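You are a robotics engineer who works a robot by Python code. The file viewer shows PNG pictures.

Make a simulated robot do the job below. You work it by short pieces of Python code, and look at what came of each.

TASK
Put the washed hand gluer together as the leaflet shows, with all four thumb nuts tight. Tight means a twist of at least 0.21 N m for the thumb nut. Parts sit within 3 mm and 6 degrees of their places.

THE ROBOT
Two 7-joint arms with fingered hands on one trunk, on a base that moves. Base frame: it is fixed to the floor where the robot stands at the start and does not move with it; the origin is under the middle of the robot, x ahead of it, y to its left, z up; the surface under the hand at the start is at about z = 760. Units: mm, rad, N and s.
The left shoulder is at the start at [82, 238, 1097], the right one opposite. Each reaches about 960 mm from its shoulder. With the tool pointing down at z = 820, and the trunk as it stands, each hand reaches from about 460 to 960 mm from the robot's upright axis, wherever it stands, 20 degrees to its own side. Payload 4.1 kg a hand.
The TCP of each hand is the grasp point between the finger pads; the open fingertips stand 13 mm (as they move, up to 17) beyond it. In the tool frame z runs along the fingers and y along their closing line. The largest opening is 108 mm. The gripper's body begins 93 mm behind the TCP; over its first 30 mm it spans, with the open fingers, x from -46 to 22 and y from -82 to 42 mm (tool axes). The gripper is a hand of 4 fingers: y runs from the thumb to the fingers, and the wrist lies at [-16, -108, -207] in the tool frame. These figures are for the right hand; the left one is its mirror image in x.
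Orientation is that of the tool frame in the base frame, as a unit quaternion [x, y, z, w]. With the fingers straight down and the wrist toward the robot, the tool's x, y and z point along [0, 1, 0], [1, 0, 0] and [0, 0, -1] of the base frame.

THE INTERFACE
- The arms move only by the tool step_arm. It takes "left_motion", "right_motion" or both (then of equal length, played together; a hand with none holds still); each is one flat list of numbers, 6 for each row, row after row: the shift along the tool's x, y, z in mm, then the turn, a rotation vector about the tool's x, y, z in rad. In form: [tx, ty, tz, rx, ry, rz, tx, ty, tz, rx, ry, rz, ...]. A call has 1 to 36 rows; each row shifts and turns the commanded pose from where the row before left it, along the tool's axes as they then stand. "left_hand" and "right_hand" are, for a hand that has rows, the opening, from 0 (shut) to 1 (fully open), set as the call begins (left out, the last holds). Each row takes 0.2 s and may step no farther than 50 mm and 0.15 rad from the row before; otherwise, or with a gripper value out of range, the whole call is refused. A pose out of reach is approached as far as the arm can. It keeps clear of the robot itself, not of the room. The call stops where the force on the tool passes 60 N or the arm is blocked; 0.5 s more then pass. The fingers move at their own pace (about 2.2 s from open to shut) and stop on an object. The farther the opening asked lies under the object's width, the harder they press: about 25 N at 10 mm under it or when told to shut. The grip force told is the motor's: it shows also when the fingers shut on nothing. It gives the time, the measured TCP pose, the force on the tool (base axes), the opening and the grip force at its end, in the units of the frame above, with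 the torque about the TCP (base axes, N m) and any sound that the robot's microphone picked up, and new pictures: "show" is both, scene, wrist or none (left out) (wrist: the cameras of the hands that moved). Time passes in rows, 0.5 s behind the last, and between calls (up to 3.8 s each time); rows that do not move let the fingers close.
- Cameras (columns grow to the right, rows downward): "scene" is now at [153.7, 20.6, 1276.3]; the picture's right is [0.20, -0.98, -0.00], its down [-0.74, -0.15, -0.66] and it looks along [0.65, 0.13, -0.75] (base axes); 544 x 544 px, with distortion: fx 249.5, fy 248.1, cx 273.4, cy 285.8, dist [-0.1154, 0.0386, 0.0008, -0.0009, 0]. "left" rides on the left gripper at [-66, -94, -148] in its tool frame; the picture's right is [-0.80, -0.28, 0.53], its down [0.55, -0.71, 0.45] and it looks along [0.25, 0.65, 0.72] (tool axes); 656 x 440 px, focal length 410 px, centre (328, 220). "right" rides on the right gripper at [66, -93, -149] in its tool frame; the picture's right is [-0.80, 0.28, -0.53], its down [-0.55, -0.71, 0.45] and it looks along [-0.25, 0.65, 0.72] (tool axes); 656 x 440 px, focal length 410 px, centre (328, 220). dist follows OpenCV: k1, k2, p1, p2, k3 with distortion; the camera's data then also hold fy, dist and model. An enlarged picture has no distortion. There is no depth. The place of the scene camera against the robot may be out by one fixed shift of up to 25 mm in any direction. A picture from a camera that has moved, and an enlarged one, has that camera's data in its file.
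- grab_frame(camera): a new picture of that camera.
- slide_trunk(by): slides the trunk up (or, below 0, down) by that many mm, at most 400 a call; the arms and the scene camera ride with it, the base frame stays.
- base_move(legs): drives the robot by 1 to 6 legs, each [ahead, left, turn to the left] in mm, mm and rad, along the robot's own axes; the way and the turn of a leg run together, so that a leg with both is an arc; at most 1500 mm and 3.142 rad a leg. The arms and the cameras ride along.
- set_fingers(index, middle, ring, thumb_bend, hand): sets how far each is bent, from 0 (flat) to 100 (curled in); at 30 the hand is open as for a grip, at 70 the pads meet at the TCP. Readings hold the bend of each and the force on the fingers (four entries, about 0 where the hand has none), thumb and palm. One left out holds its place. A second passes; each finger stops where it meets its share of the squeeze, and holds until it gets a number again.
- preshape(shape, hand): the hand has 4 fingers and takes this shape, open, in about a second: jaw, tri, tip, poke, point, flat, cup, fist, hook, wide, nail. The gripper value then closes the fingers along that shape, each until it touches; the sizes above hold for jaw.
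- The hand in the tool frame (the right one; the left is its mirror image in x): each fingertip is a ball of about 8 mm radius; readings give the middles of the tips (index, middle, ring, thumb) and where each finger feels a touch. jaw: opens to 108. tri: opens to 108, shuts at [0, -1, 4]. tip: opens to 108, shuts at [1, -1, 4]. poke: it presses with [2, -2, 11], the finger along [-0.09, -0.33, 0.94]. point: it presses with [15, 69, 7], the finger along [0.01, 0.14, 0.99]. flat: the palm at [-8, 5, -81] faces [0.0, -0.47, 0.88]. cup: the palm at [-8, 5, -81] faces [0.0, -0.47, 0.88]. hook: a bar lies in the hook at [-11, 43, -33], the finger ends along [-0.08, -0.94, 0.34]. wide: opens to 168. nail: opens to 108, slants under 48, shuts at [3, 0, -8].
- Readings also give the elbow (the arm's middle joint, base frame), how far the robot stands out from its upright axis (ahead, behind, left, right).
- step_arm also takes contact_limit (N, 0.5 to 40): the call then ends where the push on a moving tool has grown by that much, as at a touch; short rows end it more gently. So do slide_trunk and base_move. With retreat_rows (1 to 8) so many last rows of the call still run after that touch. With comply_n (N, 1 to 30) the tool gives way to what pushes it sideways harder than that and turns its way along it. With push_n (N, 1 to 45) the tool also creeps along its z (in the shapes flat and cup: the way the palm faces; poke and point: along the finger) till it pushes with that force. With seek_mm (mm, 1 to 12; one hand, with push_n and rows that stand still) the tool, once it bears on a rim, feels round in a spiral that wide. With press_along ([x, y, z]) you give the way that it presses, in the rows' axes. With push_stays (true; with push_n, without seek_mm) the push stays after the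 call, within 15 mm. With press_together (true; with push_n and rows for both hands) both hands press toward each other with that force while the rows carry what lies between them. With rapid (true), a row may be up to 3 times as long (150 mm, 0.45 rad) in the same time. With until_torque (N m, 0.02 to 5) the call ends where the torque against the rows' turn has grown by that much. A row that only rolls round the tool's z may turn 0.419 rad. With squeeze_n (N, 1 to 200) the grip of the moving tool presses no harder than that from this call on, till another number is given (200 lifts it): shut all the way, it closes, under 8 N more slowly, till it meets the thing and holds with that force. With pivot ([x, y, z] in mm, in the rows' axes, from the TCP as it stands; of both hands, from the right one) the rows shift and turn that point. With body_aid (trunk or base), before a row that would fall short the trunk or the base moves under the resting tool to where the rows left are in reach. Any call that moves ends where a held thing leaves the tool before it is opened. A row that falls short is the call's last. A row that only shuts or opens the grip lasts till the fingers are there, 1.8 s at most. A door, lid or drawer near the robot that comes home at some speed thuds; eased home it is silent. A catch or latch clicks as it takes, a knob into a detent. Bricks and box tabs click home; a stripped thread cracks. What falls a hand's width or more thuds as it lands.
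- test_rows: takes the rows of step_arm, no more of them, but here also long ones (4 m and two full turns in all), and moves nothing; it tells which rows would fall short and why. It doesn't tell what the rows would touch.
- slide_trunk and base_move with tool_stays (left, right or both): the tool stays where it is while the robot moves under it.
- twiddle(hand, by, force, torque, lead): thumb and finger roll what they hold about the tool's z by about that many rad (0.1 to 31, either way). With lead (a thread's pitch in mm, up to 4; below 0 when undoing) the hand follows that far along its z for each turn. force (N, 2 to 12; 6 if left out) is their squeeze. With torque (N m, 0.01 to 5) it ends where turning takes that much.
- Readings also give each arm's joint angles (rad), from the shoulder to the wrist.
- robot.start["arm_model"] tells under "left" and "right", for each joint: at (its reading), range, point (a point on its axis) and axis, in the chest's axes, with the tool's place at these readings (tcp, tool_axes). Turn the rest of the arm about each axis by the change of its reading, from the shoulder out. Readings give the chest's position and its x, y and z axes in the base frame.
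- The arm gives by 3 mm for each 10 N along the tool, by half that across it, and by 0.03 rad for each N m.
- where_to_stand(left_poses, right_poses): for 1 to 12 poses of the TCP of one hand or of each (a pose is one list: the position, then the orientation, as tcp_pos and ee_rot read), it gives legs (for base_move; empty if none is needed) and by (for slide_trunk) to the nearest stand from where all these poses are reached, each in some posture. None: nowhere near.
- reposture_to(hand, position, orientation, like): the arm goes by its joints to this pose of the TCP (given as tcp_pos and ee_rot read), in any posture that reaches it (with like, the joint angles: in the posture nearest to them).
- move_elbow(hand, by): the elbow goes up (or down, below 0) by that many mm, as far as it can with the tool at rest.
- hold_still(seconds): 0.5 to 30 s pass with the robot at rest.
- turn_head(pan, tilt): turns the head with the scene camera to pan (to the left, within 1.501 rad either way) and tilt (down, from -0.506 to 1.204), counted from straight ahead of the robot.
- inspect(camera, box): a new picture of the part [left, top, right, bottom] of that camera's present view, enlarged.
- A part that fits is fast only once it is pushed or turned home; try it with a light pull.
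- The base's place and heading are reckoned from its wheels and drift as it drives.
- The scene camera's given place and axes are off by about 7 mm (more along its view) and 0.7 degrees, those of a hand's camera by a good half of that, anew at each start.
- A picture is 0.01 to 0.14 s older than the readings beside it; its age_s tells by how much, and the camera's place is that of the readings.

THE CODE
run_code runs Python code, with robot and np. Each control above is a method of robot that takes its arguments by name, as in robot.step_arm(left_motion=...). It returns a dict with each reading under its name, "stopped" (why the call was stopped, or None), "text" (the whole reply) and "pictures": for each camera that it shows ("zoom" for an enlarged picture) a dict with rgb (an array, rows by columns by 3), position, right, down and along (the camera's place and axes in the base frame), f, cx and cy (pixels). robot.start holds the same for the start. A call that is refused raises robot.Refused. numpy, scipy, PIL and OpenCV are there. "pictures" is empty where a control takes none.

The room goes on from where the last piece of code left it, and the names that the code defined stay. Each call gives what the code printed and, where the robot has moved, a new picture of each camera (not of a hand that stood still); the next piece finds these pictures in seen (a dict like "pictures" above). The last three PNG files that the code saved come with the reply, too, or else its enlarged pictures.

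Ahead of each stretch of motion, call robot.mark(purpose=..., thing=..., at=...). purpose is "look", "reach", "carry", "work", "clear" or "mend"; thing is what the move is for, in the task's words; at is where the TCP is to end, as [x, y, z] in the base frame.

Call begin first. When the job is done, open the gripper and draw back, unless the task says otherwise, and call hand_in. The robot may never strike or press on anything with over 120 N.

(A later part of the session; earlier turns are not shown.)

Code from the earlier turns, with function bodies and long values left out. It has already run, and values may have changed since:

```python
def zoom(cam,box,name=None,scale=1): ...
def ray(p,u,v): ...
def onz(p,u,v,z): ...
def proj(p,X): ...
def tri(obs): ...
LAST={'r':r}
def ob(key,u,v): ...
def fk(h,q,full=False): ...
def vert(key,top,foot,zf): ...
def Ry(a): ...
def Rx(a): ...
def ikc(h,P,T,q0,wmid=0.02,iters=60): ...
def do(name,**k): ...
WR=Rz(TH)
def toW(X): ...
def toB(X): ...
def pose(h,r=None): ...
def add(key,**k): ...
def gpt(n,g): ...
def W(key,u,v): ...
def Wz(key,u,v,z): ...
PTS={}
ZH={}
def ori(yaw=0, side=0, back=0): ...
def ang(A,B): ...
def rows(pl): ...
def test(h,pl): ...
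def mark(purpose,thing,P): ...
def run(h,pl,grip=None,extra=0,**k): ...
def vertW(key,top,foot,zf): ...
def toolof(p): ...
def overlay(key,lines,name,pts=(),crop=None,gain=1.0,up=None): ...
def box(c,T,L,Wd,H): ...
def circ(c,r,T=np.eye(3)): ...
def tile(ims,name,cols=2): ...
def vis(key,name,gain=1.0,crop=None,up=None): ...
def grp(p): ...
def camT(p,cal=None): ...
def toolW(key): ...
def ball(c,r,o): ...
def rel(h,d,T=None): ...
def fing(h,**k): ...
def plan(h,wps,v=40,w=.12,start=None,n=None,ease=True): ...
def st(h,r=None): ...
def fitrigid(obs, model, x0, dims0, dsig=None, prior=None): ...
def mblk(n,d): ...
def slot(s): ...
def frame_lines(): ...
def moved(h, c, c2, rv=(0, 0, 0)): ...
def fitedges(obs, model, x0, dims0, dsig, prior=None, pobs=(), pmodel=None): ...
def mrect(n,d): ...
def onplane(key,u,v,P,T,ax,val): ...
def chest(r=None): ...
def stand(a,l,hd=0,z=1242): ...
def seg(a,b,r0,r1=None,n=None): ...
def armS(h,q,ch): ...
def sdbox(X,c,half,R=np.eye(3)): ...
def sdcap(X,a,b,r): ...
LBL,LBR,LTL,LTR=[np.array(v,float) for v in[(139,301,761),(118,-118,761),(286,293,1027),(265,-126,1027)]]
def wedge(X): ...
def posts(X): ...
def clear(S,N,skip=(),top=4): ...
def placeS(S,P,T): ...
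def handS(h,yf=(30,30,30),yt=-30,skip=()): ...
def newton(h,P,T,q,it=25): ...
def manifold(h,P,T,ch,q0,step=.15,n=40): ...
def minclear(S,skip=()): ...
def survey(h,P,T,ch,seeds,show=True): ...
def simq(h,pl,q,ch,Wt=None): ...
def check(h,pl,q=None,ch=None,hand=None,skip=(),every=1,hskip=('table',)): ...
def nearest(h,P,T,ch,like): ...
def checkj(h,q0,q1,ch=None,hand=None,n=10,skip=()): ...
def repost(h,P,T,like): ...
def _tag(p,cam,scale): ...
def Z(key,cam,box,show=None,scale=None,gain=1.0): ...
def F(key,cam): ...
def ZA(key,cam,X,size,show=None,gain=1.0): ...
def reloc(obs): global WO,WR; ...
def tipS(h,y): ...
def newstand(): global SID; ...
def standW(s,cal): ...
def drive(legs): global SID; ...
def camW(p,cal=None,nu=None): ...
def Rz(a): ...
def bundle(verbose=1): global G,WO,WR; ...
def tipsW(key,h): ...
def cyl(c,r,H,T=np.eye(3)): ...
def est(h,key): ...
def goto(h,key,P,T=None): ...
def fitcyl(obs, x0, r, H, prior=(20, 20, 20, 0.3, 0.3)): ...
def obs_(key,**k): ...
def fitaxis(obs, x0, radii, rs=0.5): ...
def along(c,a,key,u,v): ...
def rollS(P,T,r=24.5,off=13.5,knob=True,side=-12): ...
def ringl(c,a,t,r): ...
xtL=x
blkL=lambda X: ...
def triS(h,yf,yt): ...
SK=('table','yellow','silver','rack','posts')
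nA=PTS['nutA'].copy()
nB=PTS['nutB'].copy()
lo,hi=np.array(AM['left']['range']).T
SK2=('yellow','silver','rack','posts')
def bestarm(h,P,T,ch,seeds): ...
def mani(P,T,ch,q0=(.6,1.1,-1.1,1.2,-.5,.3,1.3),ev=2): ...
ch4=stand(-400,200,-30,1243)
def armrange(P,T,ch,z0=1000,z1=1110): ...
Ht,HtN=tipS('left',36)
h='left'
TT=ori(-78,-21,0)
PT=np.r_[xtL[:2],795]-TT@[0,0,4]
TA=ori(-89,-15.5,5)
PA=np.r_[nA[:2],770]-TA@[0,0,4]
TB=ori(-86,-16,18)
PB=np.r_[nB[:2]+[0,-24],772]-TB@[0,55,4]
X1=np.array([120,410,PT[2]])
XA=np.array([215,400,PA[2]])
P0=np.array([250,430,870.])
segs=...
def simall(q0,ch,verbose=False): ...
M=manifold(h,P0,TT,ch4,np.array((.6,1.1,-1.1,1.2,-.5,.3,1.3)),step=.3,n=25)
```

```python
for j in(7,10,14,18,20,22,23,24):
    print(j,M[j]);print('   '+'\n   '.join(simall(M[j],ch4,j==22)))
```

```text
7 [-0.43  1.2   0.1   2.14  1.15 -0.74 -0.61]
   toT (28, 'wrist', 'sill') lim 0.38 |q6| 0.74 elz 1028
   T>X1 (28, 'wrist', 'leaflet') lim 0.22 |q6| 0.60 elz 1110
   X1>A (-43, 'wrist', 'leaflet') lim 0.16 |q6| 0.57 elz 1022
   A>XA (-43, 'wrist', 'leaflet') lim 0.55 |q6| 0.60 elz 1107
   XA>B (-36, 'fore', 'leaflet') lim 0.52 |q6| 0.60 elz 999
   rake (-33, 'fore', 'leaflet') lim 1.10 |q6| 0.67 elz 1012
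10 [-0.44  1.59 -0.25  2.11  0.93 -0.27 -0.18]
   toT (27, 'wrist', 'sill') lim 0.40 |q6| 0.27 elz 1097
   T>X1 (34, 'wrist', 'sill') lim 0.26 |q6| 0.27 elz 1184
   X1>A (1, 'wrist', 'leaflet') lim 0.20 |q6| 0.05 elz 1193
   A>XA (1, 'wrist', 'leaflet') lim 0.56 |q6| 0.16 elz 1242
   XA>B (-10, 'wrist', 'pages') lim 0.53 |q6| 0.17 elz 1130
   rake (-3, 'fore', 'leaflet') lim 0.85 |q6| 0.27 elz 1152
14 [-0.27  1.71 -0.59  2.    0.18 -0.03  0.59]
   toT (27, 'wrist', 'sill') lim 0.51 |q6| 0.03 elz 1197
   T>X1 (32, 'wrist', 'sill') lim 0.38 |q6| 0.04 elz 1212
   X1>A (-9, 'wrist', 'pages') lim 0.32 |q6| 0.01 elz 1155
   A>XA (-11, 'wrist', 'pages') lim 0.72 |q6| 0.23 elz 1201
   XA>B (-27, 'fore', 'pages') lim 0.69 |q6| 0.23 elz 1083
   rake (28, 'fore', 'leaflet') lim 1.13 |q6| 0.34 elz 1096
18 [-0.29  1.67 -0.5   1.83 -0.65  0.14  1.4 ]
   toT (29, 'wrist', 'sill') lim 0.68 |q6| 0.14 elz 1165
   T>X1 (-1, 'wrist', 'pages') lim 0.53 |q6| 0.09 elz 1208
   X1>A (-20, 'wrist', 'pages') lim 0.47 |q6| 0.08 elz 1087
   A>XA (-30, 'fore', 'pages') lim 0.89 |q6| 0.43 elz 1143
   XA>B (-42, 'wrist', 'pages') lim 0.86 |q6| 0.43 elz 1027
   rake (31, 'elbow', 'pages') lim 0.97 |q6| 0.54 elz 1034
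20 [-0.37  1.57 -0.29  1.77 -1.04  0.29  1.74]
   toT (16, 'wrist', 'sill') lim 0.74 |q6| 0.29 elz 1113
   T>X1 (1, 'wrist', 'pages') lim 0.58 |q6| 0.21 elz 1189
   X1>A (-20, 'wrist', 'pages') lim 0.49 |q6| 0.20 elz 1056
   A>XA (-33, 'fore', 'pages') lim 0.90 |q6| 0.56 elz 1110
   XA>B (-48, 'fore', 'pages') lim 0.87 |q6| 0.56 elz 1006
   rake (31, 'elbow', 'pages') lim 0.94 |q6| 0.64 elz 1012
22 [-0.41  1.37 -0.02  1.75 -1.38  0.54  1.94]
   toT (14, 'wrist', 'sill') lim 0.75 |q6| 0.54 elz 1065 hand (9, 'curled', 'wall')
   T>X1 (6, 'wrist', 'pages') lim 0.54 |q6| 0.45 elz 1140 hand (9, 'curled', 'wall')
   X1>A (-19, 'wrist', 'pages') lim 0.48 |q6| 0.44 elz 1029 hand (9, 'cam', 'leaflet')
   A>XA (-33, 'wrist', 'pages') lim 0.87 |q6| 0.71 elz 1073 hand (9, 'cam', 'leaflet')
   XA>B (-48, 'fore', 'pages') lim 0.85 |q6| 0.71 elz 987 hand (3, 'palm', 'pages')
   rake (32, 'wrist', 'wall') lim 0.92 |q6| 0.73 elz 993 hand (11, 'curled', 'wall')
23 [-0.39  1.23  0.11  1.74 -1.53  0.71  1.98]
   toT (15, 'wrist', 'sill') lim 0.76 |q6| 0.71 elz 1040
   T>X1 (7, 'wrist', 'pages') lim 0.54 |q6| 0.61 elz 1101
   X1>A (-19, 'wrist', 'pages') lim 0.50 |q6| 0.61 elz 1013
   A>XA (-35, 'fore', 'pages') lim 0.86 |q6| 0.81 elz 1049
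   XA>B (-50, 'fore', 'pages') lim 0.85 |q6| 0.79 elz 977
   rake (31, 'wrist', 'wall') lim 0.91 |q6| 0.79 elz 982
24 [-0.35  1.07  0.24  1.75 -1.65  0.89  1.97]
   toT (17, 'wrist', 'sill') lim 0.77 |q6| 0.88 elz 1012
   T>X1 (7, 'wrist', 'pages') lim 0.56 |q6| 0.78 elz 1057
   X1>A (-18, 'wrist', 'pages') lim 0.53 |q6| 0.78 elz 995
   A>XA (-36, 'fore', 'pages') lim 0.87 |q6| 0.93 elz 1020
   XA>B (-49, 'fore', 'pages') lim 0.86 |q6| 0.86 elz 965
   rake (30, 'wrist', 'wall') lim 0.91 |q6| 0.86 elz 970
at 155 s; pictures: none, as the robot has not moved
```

```python
X1=np.array([95,400,PT[2]]);XA=np.array([215,368,PA[2]]);XB=np.array([165,375,PA[2]])
TAo=ori(-58,-15.5,5);TTo=ori(-70,-21,0)
P0=np.array([270,390,880.])
segs=[('toT',[(PT+[-25,22,50],TT),(PT+[-5,0,35],TT),(PT,TT)]),
('T>X1',[(PT+[-3,2,12],TT),(PT+[-45,50,35],TTo),((200,385,835),TTo),(X1+[15,0,20],TTo),(X1,TTo)]),
('X1>A',[(X1+[0,0,35],TTo),((230,378,845),ori(-66,-18,0)),((325,352,820),ori(-80,-16,0)),((360,290,798),ori(-88,-15.5,2)),(PA+[0,15,17],TA),(PA,TA)]),
('A>XA',[(PA+[0,10,10],TA),((362,285,795),ori(-88,-15.5,3)),((325,350,815),ori(-78,-15.5,3)),(XA+[25,0,25],TAo),(XA,TAo)]),
('XA>B',[(XA+[5,0,35],TAo),((325,352,820),ori(-80,-16,0)),((360,290,800),ori(-88,-15.5,3)),((368,215,790),ori(-88,-16,10)),(PB+[0,15,25],TB),(PB,TB)]),
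('rake',[(PB+[0,100,0],TB)])]
for st_ in[(-400,200,-30),(-420,170,-30),(-440,200,-30)]:
  ch4=stand(*st_,1243);print(st_)
  M=manifold(h,P0,TT,ch4,np.array((.6,1.1,-1.1,1.2,-.5,.3,1.3)),step=.3,n=25)
  for j,q in enumerate(M):
    if -1.1<q[4]<.7 and q[1]>1.2 and j%2==0:print(' ',j,q);print('      '+'\n      '.join(simall(q,ch4,False)))
print('\n'.join(simall(M[14],ch4,True)))
```

```text
(-400, 200, -30)
  12 [ 0.    1.68 -0.74  2.08  0.6  -0.2   0.23]
      toT (27, 'wrist', 'sill') lim 0.43 |q6| 0.20 elz 1161
      T>X1 (33, 'wrist', 'sill') lim 0.21 |q6| 0.31 elz 1148
      X1>A (-43, 'wrist', 'leaflet') lim 0.15 |q6| 0.21 elz 1155
      A>XA (-44, 'wrist', 'leaflet') lim 0.46 |q6| 0.11 elz 1090
      XA>B (-33, 'wrist', 'leaflet') lim 0.40 |q6| 0.18 elz 1093
      rake (-28, 'fore', 'leaflet') lim 0.71 |q6| 0.32 elz 1089
  14 [ 0.19  1.72 -1.    2.03  0.25 -0.1   0.59]
      toT (27, 'wrist', 'sill') lim 0.48 |q6| 0.10 elz 1196
      T>X1 (32, 'wrist', 'sill') lim 0.27 |q6| 0.12 elz 1188
      X1>A (-9, 'wrist', 'leaflet') lim 0.22 |q6| 0.04 elz 1200
      A>XA (-9, 'wrist', 'leaflet') lim 0.47 |q6| 0.00 elz 1102
      XA>B (-29, 'fore', 'leaflet') lim 0.23 |q6| 0.07 elz 1191
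      rake (-29, 'fore', 'leaflet') lim 0.34 |q6| 0.44 elz 1205
  16 [ 0.29  1.73 -1.13  1.95 -0.14 -0.02  0.98]
      toT (29, 'wrist', 'sill') lim 0.56 |q6| 0.00 elz 1202
      T>X1 (34, 'wrist', 'sill') lim 0.32 |q6| 0.01 elz 1235
      X1>A (17, 'wrist', 'sill') lim 0.27 |q6| 0.03 elz 1170
      A>XA (18, 'wrist', 'leaflet') lim 0.53 |q6| 0.04 elz 1141
      XA>B (8, 'wrist', 'leaflet') lim 0.47 |q6| 0.03 elz 1114
      rake (8, 'fore', 'leaflet') lim 1.01 |q6| 0.28 elz 1133
  18 [ 0.27  1.72 -1.07  1.87 -0.54  0.06  1.39]
      toT (33, 'wrist', 'sill') lim 0.64 |q6| 0.06 elz 1187
      T>X1 (38, 'wrist', 'sill') lim 0.33 |q6| 0.03 elz 1263
      X1>A (15, 'wrist', 'leaflet') lim 0.28 |q6| 0.00 elz 1127
      A>XA (15, 'wrist', 'leaflet') lim 0.60 |q6| 0.04 elz 1186
      XA>B (20, 'wrist', 'sill') lim 0.54 |q6| 0.00 elz 1064
      rake (32, 'wrist', 'wall') lim 1.07 |q6| 0.40 elz 1074
  20 [ 0.12  1.69 -0.84  1.81 -0.9   0.16  1.74]
      toT (23, 'wrist', 'sill') lim 0.71 |q6| 0.16 elz 1153
      T>X1 (37, 'wrist', 'sill') lim -0.87 |q6| 0.09 elz 1244
      X1>A (13, 'wrist', 'leaflet') lim -0.94 |q6| 0.12 elz 1087
      A>XA (13, 'wrist', 'leaflet') lim 0.65 |q6| 0.06 elz 1225
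      XA>B (22, 'wrist', 'sill') lim 0.58 |q6| 0.01 elz 1022
      rake (30, 'elbow', 'pages') lim 0.96 |q6| 0.57 elz 1029
(-420, 170, -30)
  14 [ 0.18  1.75 -0.99  1.99  0.57 -0.05  0.29]
      toT (27, 'wrist', 'sill') lim 0.52 |q6| 0.05 elz 1210
      T>X1 (32, 'wrist', 'sill') lim 0.30 |q6| 0.06 elz 1179
      X1>A (-16, 'wrist', 'leaflet') lim 0.25 |q6| 0.07 elz 1224
      A>XA (-16, 'wrist', 'leaflet') lim 0.28 |q6| 0.13 elz 1100
      XA>B (-32, 'fore', 'leaflet') lim 0.46 |q6| 0.16 elz 1089
      rake (-28, 'fore', 'leaflet') lim 0.61 |q6| 0.44 elz 1090
  16 [ 0.22  1.74 -1.06  1.92  0.16  0.03  0.69]
      toT (28, 'wrist', 'sill') lim 0.60 |q6| 0.03 elz 1205
      T>X1 (33, 'wrist', 'sill') lim 0.37 |q6| 0.02 elz 1207
      X1>A (17, 'wrist', 'sill') lim 0.32 |q6| 0.04 elz 1178
      A>XA (19, 'wrist', 'leaflet') lim 0.57 |q6| 0.03 elz 1134
      XA>B (-4, 'fore', 'leaflet') lim 0.51 |q6| 0.05 elz 1136
      rake (-4, 'fore', 'leaflet') lim 0.80 |q6| 0.39 elz 1152
  18 [ 0.15  1.72 -0.96  1.83 -0.25  0.11  1.08]
      toT (32, 'wrist', 'sill') lim 0.69 |q6| 0.11 elz 1185
      T>X1 (36, 'wrist', 'sill') lim 0.43 |q6| 0.00 elz 1238
      X1>A (16, 'wrist', 'leaflet') lim 0.38 |q6| 0.04 elz 1144
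      A>XA (16, 'wrist', 'leaflet') lim 0.63 |q6| 0.01 elz 1160
      XA>B (19, 'wrist', 'sill') lim 0.57 |q6| 0.04 elz 1089
      rake (21, 'fore', 'leaflet') lim 1.05 |q6| 0.43 elz 1101
  20 [ 0.01  1.68 -0.74  1.75 -0.63  0.2   1.44]
      toT (34, 'wrist', 'sill') lim 0.77 |q6| 0.20 elz 1153
      T>X1 (39, 'wrist', 'sill') lim 0.44 |q6| 0.00 elz 1267
      X1>A (15, 'wrist', 'leaflet') lim 0.38 |q6| 0.02 elz 1109
      A>XA (15, 'wrist', 'leaflet') lim 0.70 |q6| 0.06 elz 1182
      XA>B (20, 'wrist', 'sill') lim 0.64 |q6| 0.04 elz 1050
      rake (32, 'wrist', 'wall') lim 0.94 |q6| 0.54 elz 1059
  22 [-0.14  1.58 -0.45  1.69 -0.99  0.34  1.73]
      toT (29, 'wrist', 'sill') lim 0.83 |q6| 0.34 elz 1114
      T>X1 (40, 'wrist', 'sill') lim -0.23 |q6| 0.08 elz 1219
      X1>A (14, 'wrist', 'leaflet') lim -0.27 |q6| 0.15 elz 1064
      A>XA (14, 'wrist', 'leaflet') lim 0.74 |q6| 0.08 elz 1226
      XA>B (21, 'wrist', 'sill') lim 0.70 |q6| 0.07 elz 1008
      rake (34, 'wrist', 'wall') lim 0.85 |q6| 0.72 elz 1015
(-440, 200, -30)
  16 [ 0.56  1.71 -1.36  1.94  0.42 -0.05  0.47]
      toT (27, 'wrist', 'sill') lim 0.57 |q6| 0.00 elz 1210
      T>X1 (32, 'wrist', 'sill') lim 0.35 |q6| 0.01 elz 1194
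      X1>A (-2, 'wrist', 'leaflet') lim 0.29 |q6| 0.06 elz 1207
      A>XA (-2, 'wrist', 'leaflet') lim 0.37 |q6| 0.10 elz 1106
      XA>B (-33, 'fore', 'leaflet') lim 0.51 |q6| 0.12 elz 1091
      rake (-29, 'fore', 'leaflet') lim 0.56 |q6| 0.46 elz 1092
  18 [ 0.59  1.7  -1.41  1.86  0.01  0.03  0.88]
      toT (29, 'wrist', 'sill') lim 0.65 |q6| 0.03 elz 1199
      T>X1 (34, 'wrist', 'sill') lim 0.39 |q6| 0.00 elz 1225
      X1>A (17, 'wrist', 'sill') lim 0.34 |q6| 0.04 elz 1173
      A>XA (19, 'wrist', 'leaflet') lim 0.61 |q6| 0.02 elz 1137
      XA>B (-2, 'fore', 'leaflet') lim 0.53 |q6| 0.04 elz 1131
      rake (-2, 'fore', 'leaflet') lim 0.75 |q6| 0.43 elz 1145
  20 [ 0.5   1.69 -1.27  1.77 -0.39  0.11  1.26]
      toT (32, 'wrist', 'sill') lim 0.74 |q6| 0.11 elz 1180
      T>X1 (37, 'wrist', 'sill') lim 0.42 |q6| 0.01 elz 1253
      X1>A (16, 'wrist', 'leaflet') lim 0.36 |q6| 0.03 elz 1138
      A>XA (16, 'wrist', 'leaflet') lim 0.67 |q6| 0.02 elz 1165
      XA>B (19, 'wrist', 'sill') lim 0.61 |q6| 0.03 elz 1085
      rake (20, 'fore', 'leaflet') lim 0.92 |q6| 0.47 elz 1096
  22 [ 0.32  1.65 -1.01  1.7  -0.75  0.21  1.59]
      toT (35, 'wrist', 'sill') lim 0.81 |q6| 0.21 elz 1150
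      T>X1 (39, 'wrist', 'sill') lim 0.43 |q6| 0.02 elz 1275
      X1>A (14, 'wrist', 'leaflet') lim 0.37 |q6| 0.04 elz 1097
      A>XA (15, 'wrist', 'leaflet') lim 0.74 |q6| 0.06 elz 1199
      XA>B (20, 'wrist', 'sill') lim 0.68 |q6| 0.05 elz 1042
      rake (31, 'fore', 'leaflet') lim 0.79 |q6| 0.60 elz 1049
  24 [ 0.11  1.57 -0.67  1.65 -1.07  0.34  1.85]
      toT (26, 'wrist', 'sill') lim 0.86 |q6| 0.34 elz 1112
      T>X1 (40, 'wrist', 'sill') lim -0.43 |q6| 0.18 elz 1219
      X1>A (14, 'wrist', 'leaflet') lim -0.48 |q6| 0.25 elz 1063
      A>XA (14, 'wrist', 'leaflet') lim 0.61 |q6| 0.07 elz 1235
      XA>B (21, 'wrist', 'sill') lim 0.54 |q6| 0.01 elz 1017
      rake (32, 'fore', 'leaflet') lim 0.73 |q6| 0.71 elz 1021
toT (27, 'wrist', 'sill') lim 0.52 |q6| 0.14 elz 1192 hand (9, 'curled', 'wall')
T>X1 (33, 'wrist', 'sill') lim 0.30 |q6| 0.18 elz 1164 hand (9, 'curled', 'wall')
X1>A (-42, 'wrist', 'leaflet') lim 0.24 |q6| 0.15 elz 1154 hand (9, 'cam', 'leaflet')
A>XA (-40, 'wrist', 'leaflet') lim 0.07 |q6| 0.16 elz 1300 hand (9, 'cam', 'leaflet')
XA>B (-33, 'fore', 'leaflet') lim 0.04 |q6| 0.09 elz 1091 hand (11, 'curled', 'wall')
rake (-29, 'fore', 'leaflet') lim 0.56 |q6| 0.46 elz 1092 hand (11, 'curled', 'wall')
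at 155 s; pictures: none, as the robot has not moved
```

```python
def robotW():
    x,y,hd=LAST['r']['robot x, y, heading'];R=WR.T@Rz(hd);return toW([x,y,0])[:2],np.arctan2(R[1,0],R[0,0])
def leg_to(a,l,hd):
    p,h0=robotW();th=np.radians(hd)-h0;D=Rz(-h0)[:2,:2]@(np.array([a,l])-p)
    V=np.eye(2) if abs(th)<1e-4 else np.array([[np.sin(th),-(1-np.cos(th))],[1-np.cos(th),np.sin(th)]])/th
    u=np.linalg.solve(V,D);return [float(u[0]),float(u[1]),float(th)]
def sweep(leg,qs,hands,n=6):
    p,h0=robotW();z=chest()[0][2]
    for s in np.linspace(0,1,n+1):
        th=leg[2]*s;V=np.eye(2) if abs(th)<1e-4 else np.array([[np.sin(th),-(1-np.cos(th))],[1-np.cos(th),np.sin(th)]])/th
        c=p+Rz(h0)[:2,:2]@V@np.array(leg[:2])*s;ch=stand(c[0],c[1],np.degrees(h0+th),z);o=[]
        for hh,q in qs.items():
            S,N,pp,t=armS(hh,np.array(q),ch);H_,HN_=hands[hh];o+=[hh[0],np.round(pp),clear(S,N,(),1)[0],clear(placeS(H_,pp,t),HN_,(),1)[0]]
        print('%.1f'%s,*o)
print(robotW(),chest()[0]);leg4=leg_to(-420,170,-30);print(leg4)
ch4=stand(-420,170,-30,1243)
q0=nearest('left',P0,TT,ch4,np.array([.08,1.7,-.85,1.79,-.44,.15,1.26]));print(q0);print('\n'.join(simall(q0,ch4,True)))
_,_,Ppre,Tpre=armS('left',q0,chest());print(Ppre)
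checkj('left',np.array(LAST['r']['left_joint angles']),q0,hand=tipS('left',61),n=6)
p,T=pose('right')
plr=plan('right',[(p+[0,0,45],T,20),(p+[0,-10,100],T,30),((15,-230,965),ori(65,-10)),((60,-330,960),ori(25,-8)),((100,-350,950),ori(5,-8))],v=45,w=.14)
Q=check('right',plr,every=3,hand=handS('right',(28,28,28),-28));test('right',plr)
sweep(leg4,{'left':q0,'right':Q[-1]},{'left':tipS('left',61),'right':handS('right',(40,40,40),-40)})
```

```text
(array([-480.63,   -4.83]), np.float64(0.00980412183577862)) [-480.47   -3.04 1245.1 ]
[14.390502378335452, 186.70465757105947, -0.5334028974340774]
[ 0.08  1.7  -0.86  1.79 -0.44  0.15  1.26]
toT (33, 'wrist', 'sill') lim 0.73 |q6| 0.15 elz 1171 hand (9, 'curled', 'wall')
T>X1 (38, 'wrist', 'sill') lim 0.44 |q6| 0.00 elz 1254 hand (9, 'curled', 'wall')
X1>A (15, 'wrist', 'leaflet') lim 0.39 |q6| 0.03 elz 1128 hand (9, 'cam', 'leaflet')
A>XA (16, 'wrist', 'leaflet') lim 0.66 |q6| 0.03 elz 1170 hand (9, 'cam', 'leaflet')
XA>B (19, 'wrist', 'sill') lim 0.60 |q6| 0.02 elz 1071 hand (11, 'curled', 'wall')
rake (28, 'fore', 'leaflet') lim 1.00 |q6| 0.48 elz 1081 hand (11, 'curled', 'wall')
[ -4.5  536.5  882.12]
0.0 [   9.  338. 1013.] z [-0.1 -0.3 -0.9] el [-344.  554. 1041.] (223, 'elbow', 'table') (178, 'index', 'leaflet')
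0.2 [ 70. 391. 997.] z [ 0.1 -0.2 -1. ] el [-351.  575. 1076.] (258, 'elbow', 'table') (139, 'index', 'leaflet')
0.3 [112. 444. 992.] z [ 0.2 -0.1 -1. ] el [-359.  592. 1112.] (263, 'wrist', 'pages') (139, 'curled', 'pages')
0.5 [132. 480. 992.] z [ 0.4  0.1 -0.9] el [-367.  605. 1151.] (247, 'wrist', 'pages') (110, 'thumb', 'pages')
0.7 [125. 496. 978.] z [ 0.5  0.2 -0.9] el [-375.  614. 1191.] (233, 'wrist', 'pages') (88, 'thumb', 'pages')
0.8 [ 83. 507. 938.] z [ 0.4  0.2 -0.9] el [-384.  619. 1232.] (235, 'wrist', 'pages') (93, 'curled', 'pages')
1.0 [ -5. 537. 882.] z [ 0.3  0.2 -0.9] el [-392.  619. 1274.] (232, 'wrist', 'table') (110, 'index', 'table')
0 [ -14. -132.  854.] [ 1.14  1.07 -1.53  2.09  1.76 -0.65 -0.52] lim4 0.42 el [-120. -506. 1212.] (138, 'wrist', 'posts') (9, 'index', 'posts') 
3 [ -14. -132.  899.] [ 1.2   1.12 -1.49  2.15  1.82 -0.7  -0.49] lim4 0.37 el [-124. -512. 1238.] (173, 'wrist', 'posts') (9, 'index', 'posts') 
6 [ -10. -160.  960.] [ 1.26  1.27 -1.45  2.23  1.87 -0.71 -0.38] lim4 0.28 el [-156. -540. 1282.] (242, 'wrist', 'posts') (31, 'ring', 'posts') 
9 [  20. -245.  965.] [ 1.22  1.48 -1.5   2.25  1.71 -0.56 -0.1 ] lim4 0.26 el [-223. -580. 1306.] (289, 'wrist', 'posts') (90, 'index', 'posts') 
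12 [  45. -308.  962.] [ 1.13  1.6  -1.53  2.26  1.25 -0.46  0.48] lim4 0.25 el [-267. -598. 1310.] (302, 'wrist', 'posts') (157, 'index', 'posts') 
15 [  81. -344.  955.] [ 0.96  1.58 -1.42  2.21  0.79 -0.57  1.12] lim4 0.30 el [-272. -602. 1287.] (293, 'wrist', 'posts') (187, 'ring', 'rack') 
17 [ 100. -350.  950.] [ 0.93  1.53 -1.38  2.17  0.7  -0.66  1.3 ] lim4 0.34 el [-262. -599. 1273.] (283, 'wrist', 'posts') (170, 'ring', 'rack') 
17 rows: every row is in reach
right fingertips at the last pose, as now bent (base frame): [[822.0, -153.0, 944.0], [831.0, -170.0, 941.0], [847.0, -184.0, 945.0], [798.0, -179.0, 944.0]]
0.0 l [  2. 535. 882.] (232, 'wrist', 'table') (110, 'index', 'table') r [ 102. -352.  951.] (283, 'wrist', 'posts') (163, 'ring', 'rack')
0.2 l [ 51. 522. 882.] (204, 'wrist', 'pages') (89, 'curled', 'pages') r [  73. -371.  951.] (290, 'wrist', 'posts') (177, 'ring', 'rack')
0.3 l [ 99. 503. 882.] (161, 'wrist', 'pages') (69, 'thumb', 'pages') r [  41. -388.  951.] (297, 'wrist', 'posts') (178, 'middle', 'table')
0.5 l [146. 481. 882.] (115, 'wrist', 'pages') (45, 'thumb', 'pages') r [   9. -402.  951.] (306, 'wrist', 'posts') (178, 'middle', 'table')
0.7 l [190. 454. 882.] (76, 'wrist', 'pages') (59, 'thumb', 'pages') r [ -25. -413.  951.] (313, 'wrist', 'table') (178, 'middle', 'table')
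0.8 l [231. 424. 882.] (58, 'wrist', 'pages') (53, 'index', 'leaflet') r [ -60. -421.  951.] (313, 'wrist', 'table') (178, 'middle', 'table')
1.0 l [270. 390. 882.] (66, 'wrist', 'pages') (30, 'index', 'leaflet') r [ -95. -425.  951.] (313, 'wrist', 'table') (178, 'middle', 'table')
at 155 s; pictures: scene
```

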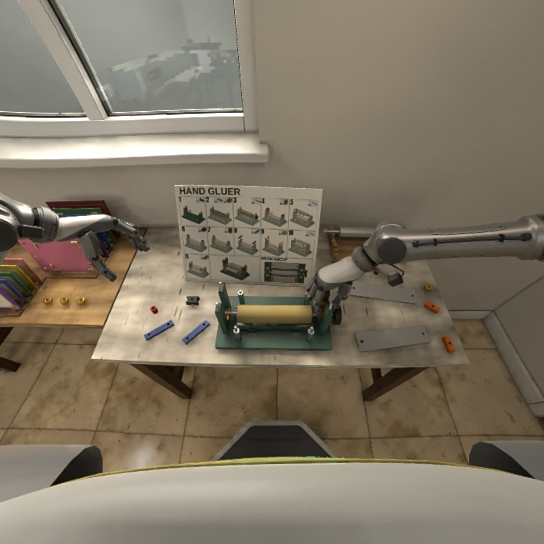

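```python
p,T=pose('right')
mark('clear','tall bearing block',plr[-1][0])
r=run('right',[(p,T)]*3+plr,grip=.38)
ZA('chk','scene',np.r_[slot('R'),850],60,'a.png')
mark('reach','tall bearing block',P0)
r=do('preshape',shape='tip',hand='left')
r=repost('left',Ppre,Tpre,q0)
sweep(leg4,{'left':LAST['r']['left_joint angles'],'right':LAST['r']['right_joint angles']},{'left':tipS('left',61),'right':handS('right',(40,40,40),-40)},3)
```

```text
right t 159.3 P [  99.62 -350.63  948.2 ] F [-0.01  0.45 -0.3 ] M [-0.01  0.03 -0.06] w 42.6 grip 0.0 ff [0.0, 0.0, 0.1, 0.1, 0.0, 0.1]
   q [0.899, 1.527, -1.34, 2.173, 0.714, -0.665, 1.29] elbow [-265.48 -600.32 1265.9 ] chest z 1244.2
   err [-0.38 -0.63 -1.8 ] rot deg [ 0.41  0.17 -0.23]
    ["right joints allow a turn about the tool's z of: [2.094, -0.349]"]
left t 162.9 P [ -5.12 535.6  883.  ] F [0.13 0.05 0.2 ] M [ 0.01 -0.    0.  ] w 103.8 grip 0.1 ff [0.0, 0.1, 0.1, 0.0, 0.0, 0.1]
   q [0.051, 1.714, -0.838, 1.81, -0.384, 0.133, 1.206] elbow [-394.72  617.11 1278.1 ] chest z 1243.2
   err [-0.62 -0.91  0.88] 0.24542024169200563
0.0 l [ -0. 535. 884.] (232, 'wrist', 'table') (112, 'index', 'table') r [ 103. -351.  951.] (282, 'wrist', 'posts') (163, 'ring', 'rack')
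0.3 l [ 97. 503. 884.] (165, 'wrist', 'pages') (71, 'thumb', 'pages') r [  42. -387.  951.] (296, 'wrist', 'posts') (177, 'middle', 'table')
0.7 l [187. 454. 884.] (80, 'wrist', 'pages') (59, 'thumb', 'pages') r [ -24. -412.  951.] (312, 'wrist', 'table') (177, 'middle', 'table')
1.0 l [268. 390. 884.] (66, 'wrist', 'pages') (29, 'index', 'leaflet') r [ -93. -425.  951.] (312, 'wrist', 'table') (177, 'middle', 'table')
at 163 s; pictures: scene, right, left, a.png
```

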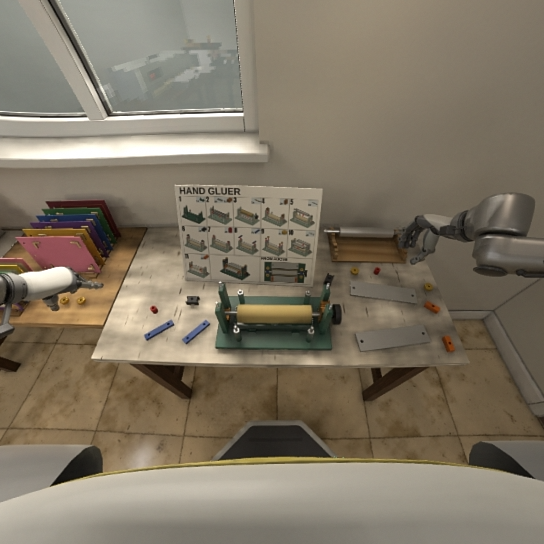

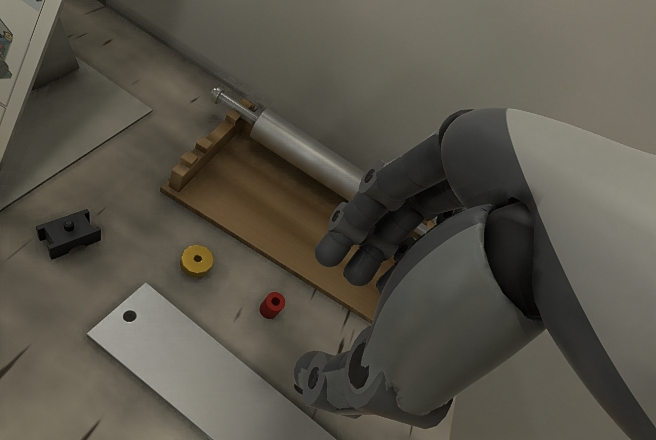

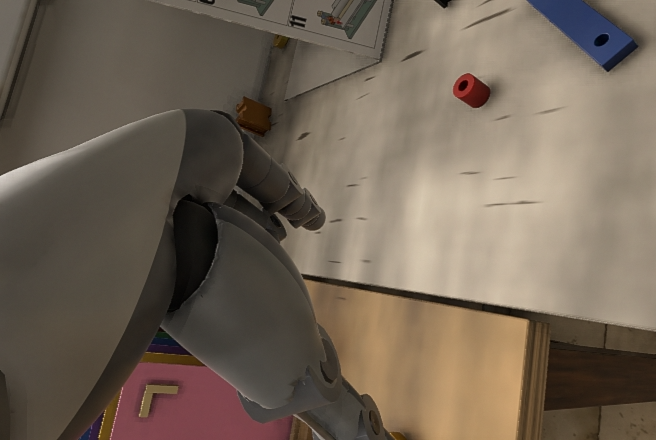

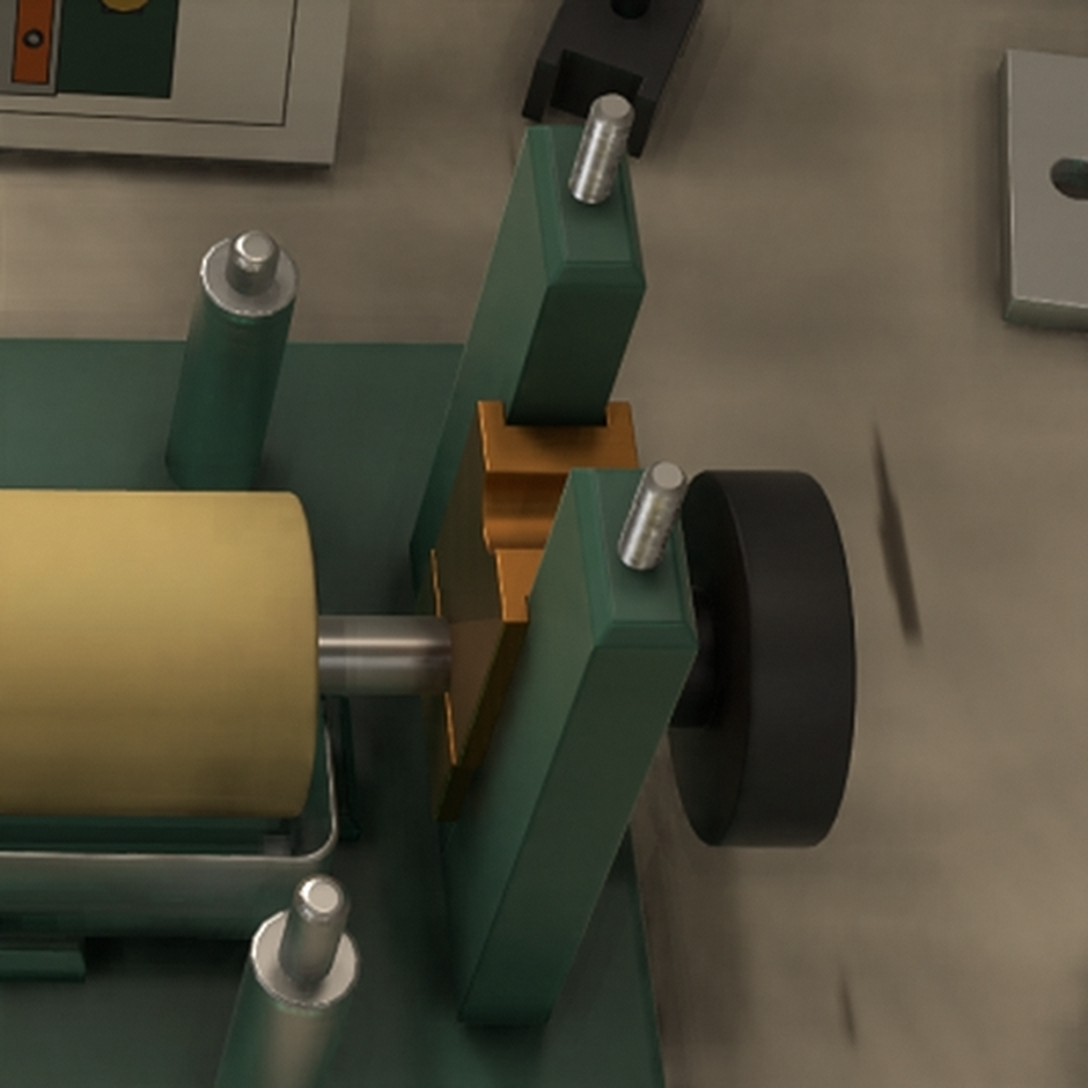

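```python
Z('pk_r1','right',[10,170,300,365]);Z('pk_r2','right',[190,70,400,211]);Z('pk_l1','left',[220,10,420,144]);Z('pk_l2','left',[420,0,656,158])
ZA('pk_s','scene',[-12,8,830],150)
mark('reach','tall bearing block',P0)
r=drive([leg4]);st('left',r)
r=do('turn_head',pan=.62,tilt=.85)
ZA('v_s','scene',[60,230,800],190,'a.png')
F('v_l','left');Z('v_l2','left',[150,0,560,275],'b.png',gain=1.3)
```

```text
robot at [-422.05  168.64    0.  ] -30.721760811120784
left t 165.0 P [265.76 379.5  882.1 ] F [ 0.05 -0.13 -0.1 ] M [ 0.02  0.01 -0.04] w 103.8 grip 0.1 ff [0.0, 0.0, 0.0, 0.0, 0.0, 0.0]
   q [0.054, 1.716, -0.843, 1.81, -0.384, 0.133, 1.21] elbow [ -25.51  652.78 1275.7 ] chest z 1243.8
at 166 s; pictures: scene, right, left, a.png, b.png
```

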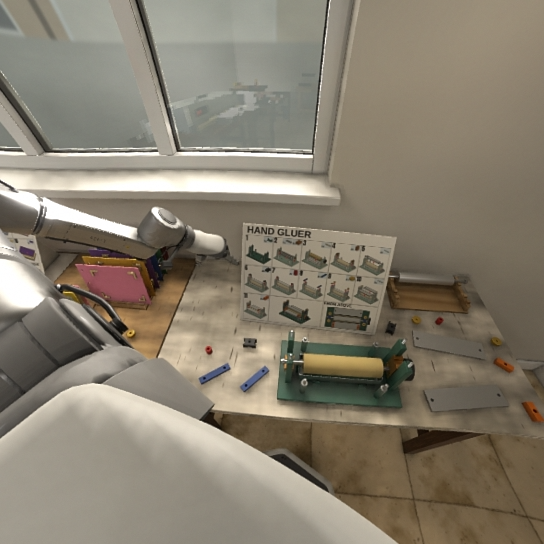

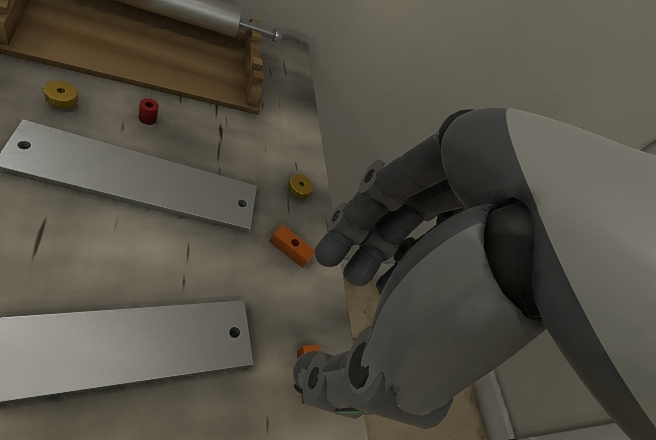

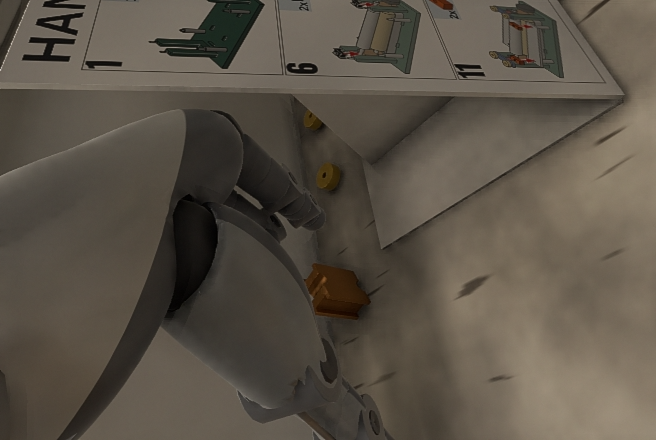

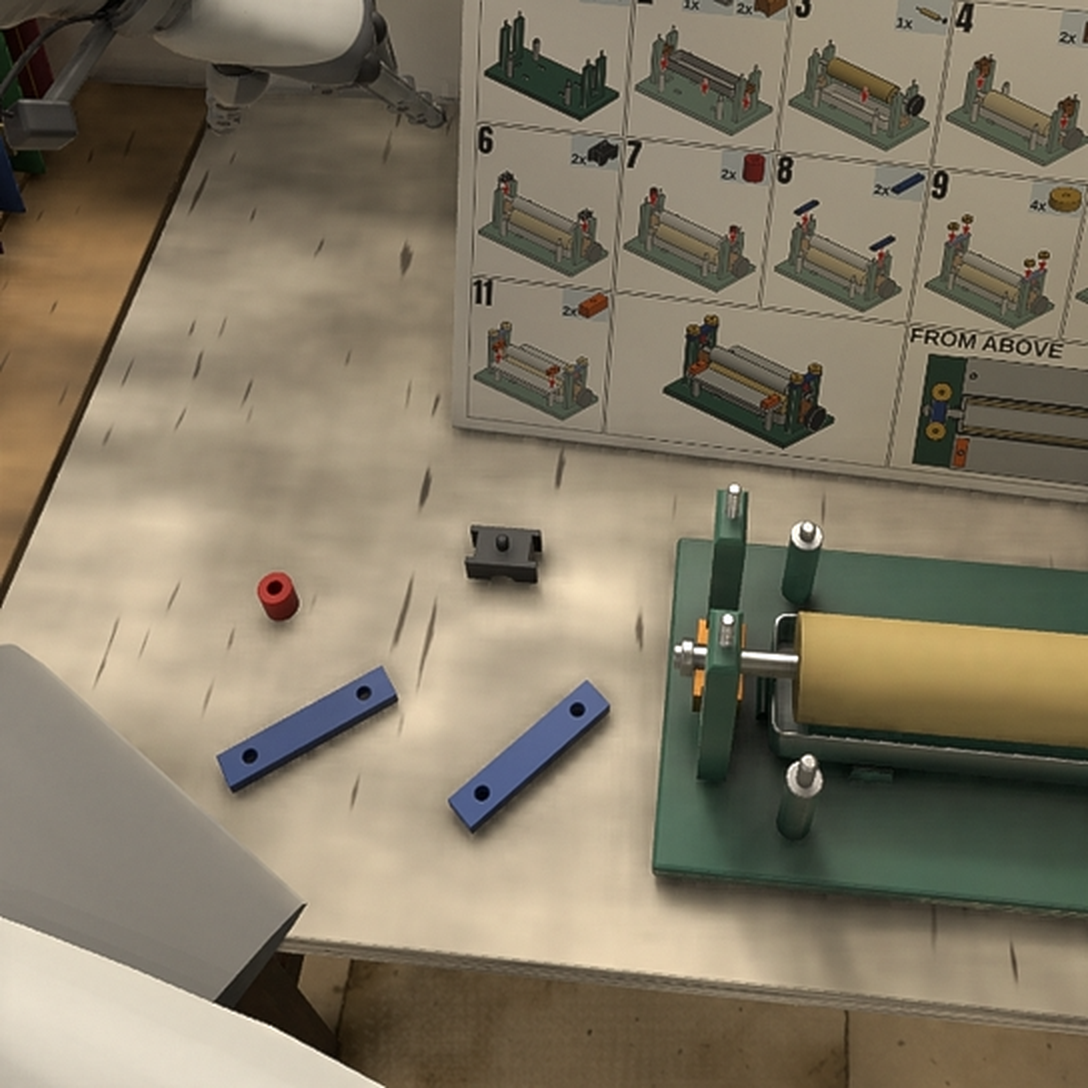

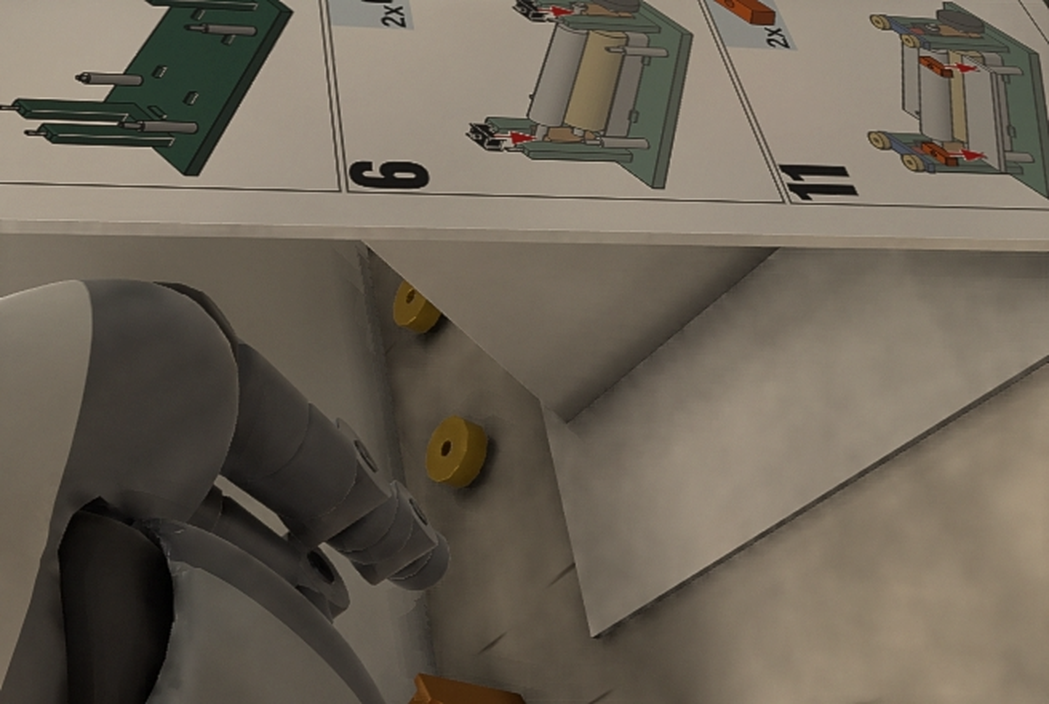

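```python
add('v_s',stud_LB=(735,489),stud_LF=(728,620),pin_LB=(808,527),pin_LF=(808,761),blackL=(502,539),red1=(275,587),b1a=(249,756),b1b=(363,692),b2a=(482,793),b2b=(577,709),leafBL=(452,428),baseBL=(677,538))
add('v_l2',nutA=(446,448),nutB=(410,298),standBL=(592,635),wedgeL=(568,422))
ZA('v_s2','scene',[-10,-150,800],170,'a.png')
Z('v_l3','left',[260,220,420,327],'b.png',gain=1.6)
Z('v_r','right',[0,60,400,328],'c.png',gain=1.2)
```

```text
at 166 s; pictures: a.png, b.png, c.png
```

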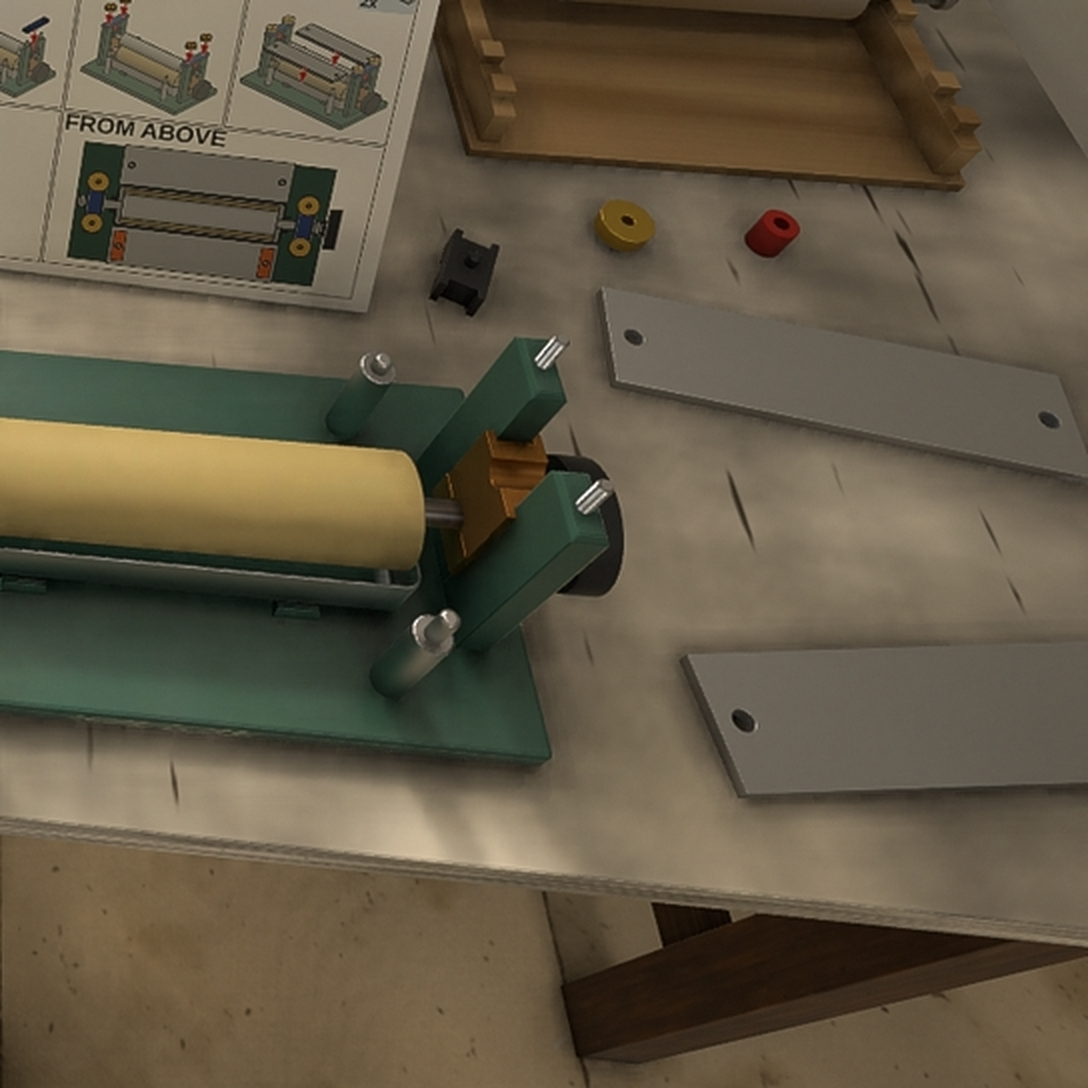

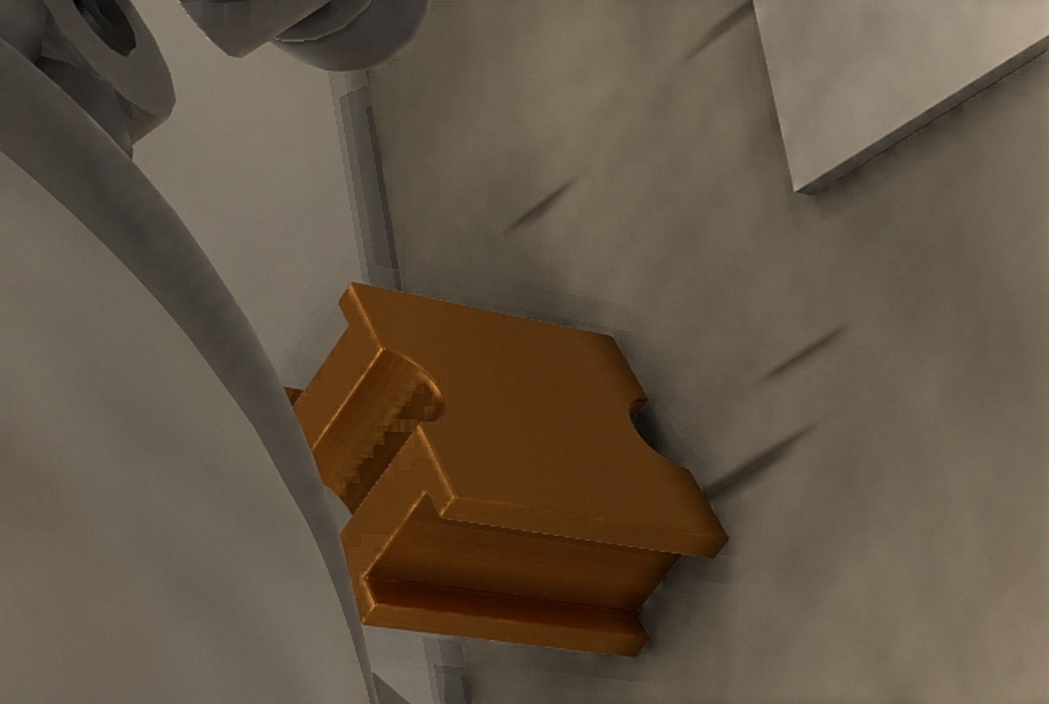

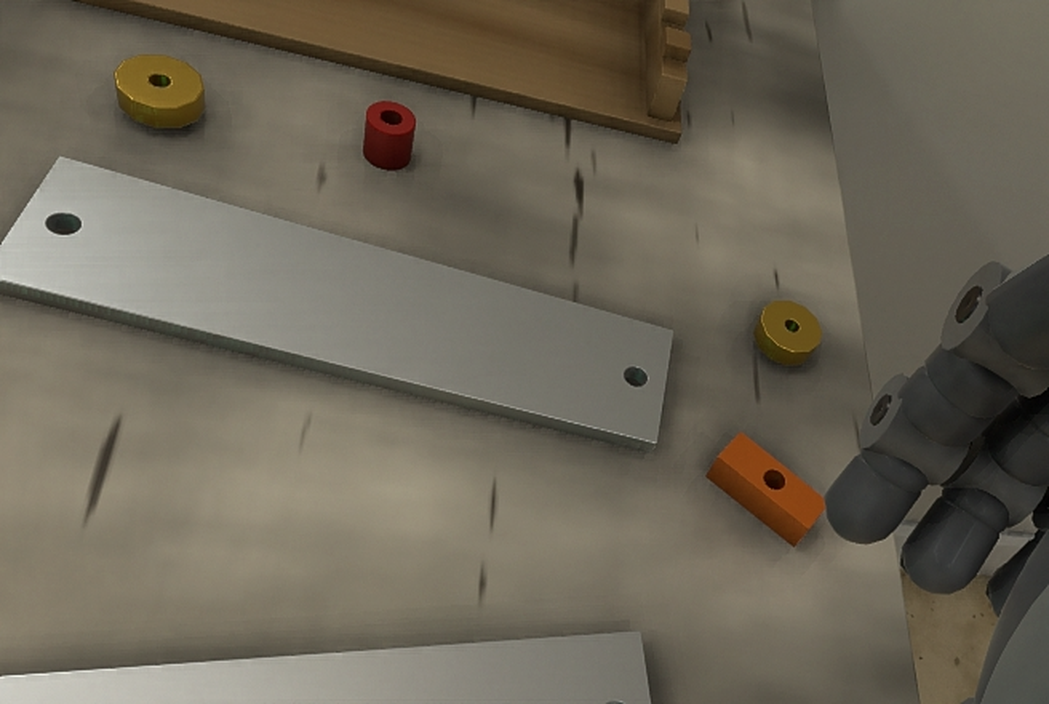

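```python
add('v_s2',stud_RB=(564,343),stud_RF=(607,486),pin_RB=(381,360),pin_RF=(452,617),blackR=(475,255),nut1=(627,220),red2n=(781,222),p1a=(633,337),p1b=(1049,419),p2a=(743,720))
add('v_r',nut1=(159,80),red2n=(391,117),p1a=(63,223),p1b=(636,376),nut2=(793,326),or1=(774,479))
add('v_l3',tallFLb=(729,539),tallFLt=(453,498),tallFRt=(352,282),tallFRb=(612,336),tallBLb=(636,656),standBL=(794,191))
add('r21b',tallFLt=(624,232),tallFRt=(628,337),tallFRb=(436,433),tallBRt=(674,414));ZH['tallFRb']=0
bundle(1)
o=obs_('v_l3',FLb=(729,539),FLt=(453,498),FRt=(352,282),FRb=(612,336),BLb=(636,656),BLt=(363,624))+obs_('r21b',FLt=(624,232),FRt=(628,337),FRb=(436,433),BRb=(487,503),BRt=(674,414))
xtL=fitrigid(o,mblk,[374,314,760,0,0,.33],[22.3,37.4,44.6],[.2,.2,.3],[20,20,.5,.003,.003,1])
print(pose('left')[0],toolW('v_l3')[0],{k:PTS[k] for k in('nutA','nutB','wedgeL','standBL','leafBL')},robotW())
wl=np.array([314.4,209,763]);L=[[LBL,LTL],[wl,wl+[-57.3,3,200]],[wl,wl+[-175,9,0]],[[408,400,760],[408,0,760]],[[400,400,760],[400,0,760]]]
overlay('v_l',L,'a.png',up=1.6,gain=1.4)
ZA('v_s3','scene',[230,450,980],170,gain=1.3)
S,N,_,_=armS('left',np.array(LAST['r']['left_joint angles']),chest());Hs=placeS(tipS('left',61)[0],*pose('left'))
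```

```text
d4 [-0.35  1.67  2.62] +- [0.83 0.93 0.91]
{'gx': -10.9, 'gy': 5.6, 'gyaw': -0.006, 'zb': 773.7, 'sz': 915.8} rms 1.94
  off ('v_s', 'baseBL', 677, 538) [1.09 0.2 ]
  off ('v_s2', 'stud_RB', 564, 343) [-0.85 -1.59]
  off ('v_s2', 'pin_RB', 381, 360) [ 1.26 -0.01]
  off ('v_l3', 'tallBLb', 636, 656) [ 0.76 -1.  ]
pos [374.01 312.43 759.99] rot deg [-0.12  0.19 19.45] dims [22.12 37.31 44.4 ] 
  sd [0.14 0.15 0.15] [0.15 0.14 0.35] res [0.14 0.26 0.2  0.14 0.16 0.31 0.38 0.69 0.4  0.27 0.2 ]
[264.62 384.62 882.8 ] [264.84 382.32 882.09] {'nutA': array([367.81, 185.2 , 774.07]), 'nutB': array([371.12,  94.41, 773.99]), 'wedgeL': array([315.59, 208.36, 762.48]), 'standBL': array([329.99, 290.65, 762.96]), 'leafBL': array([140.97, 299.98, 760.6 ])} (array([-422.44,  170.22]), np.float64(-0.5335775457241155))
at 166 s; pictures: a.png
```

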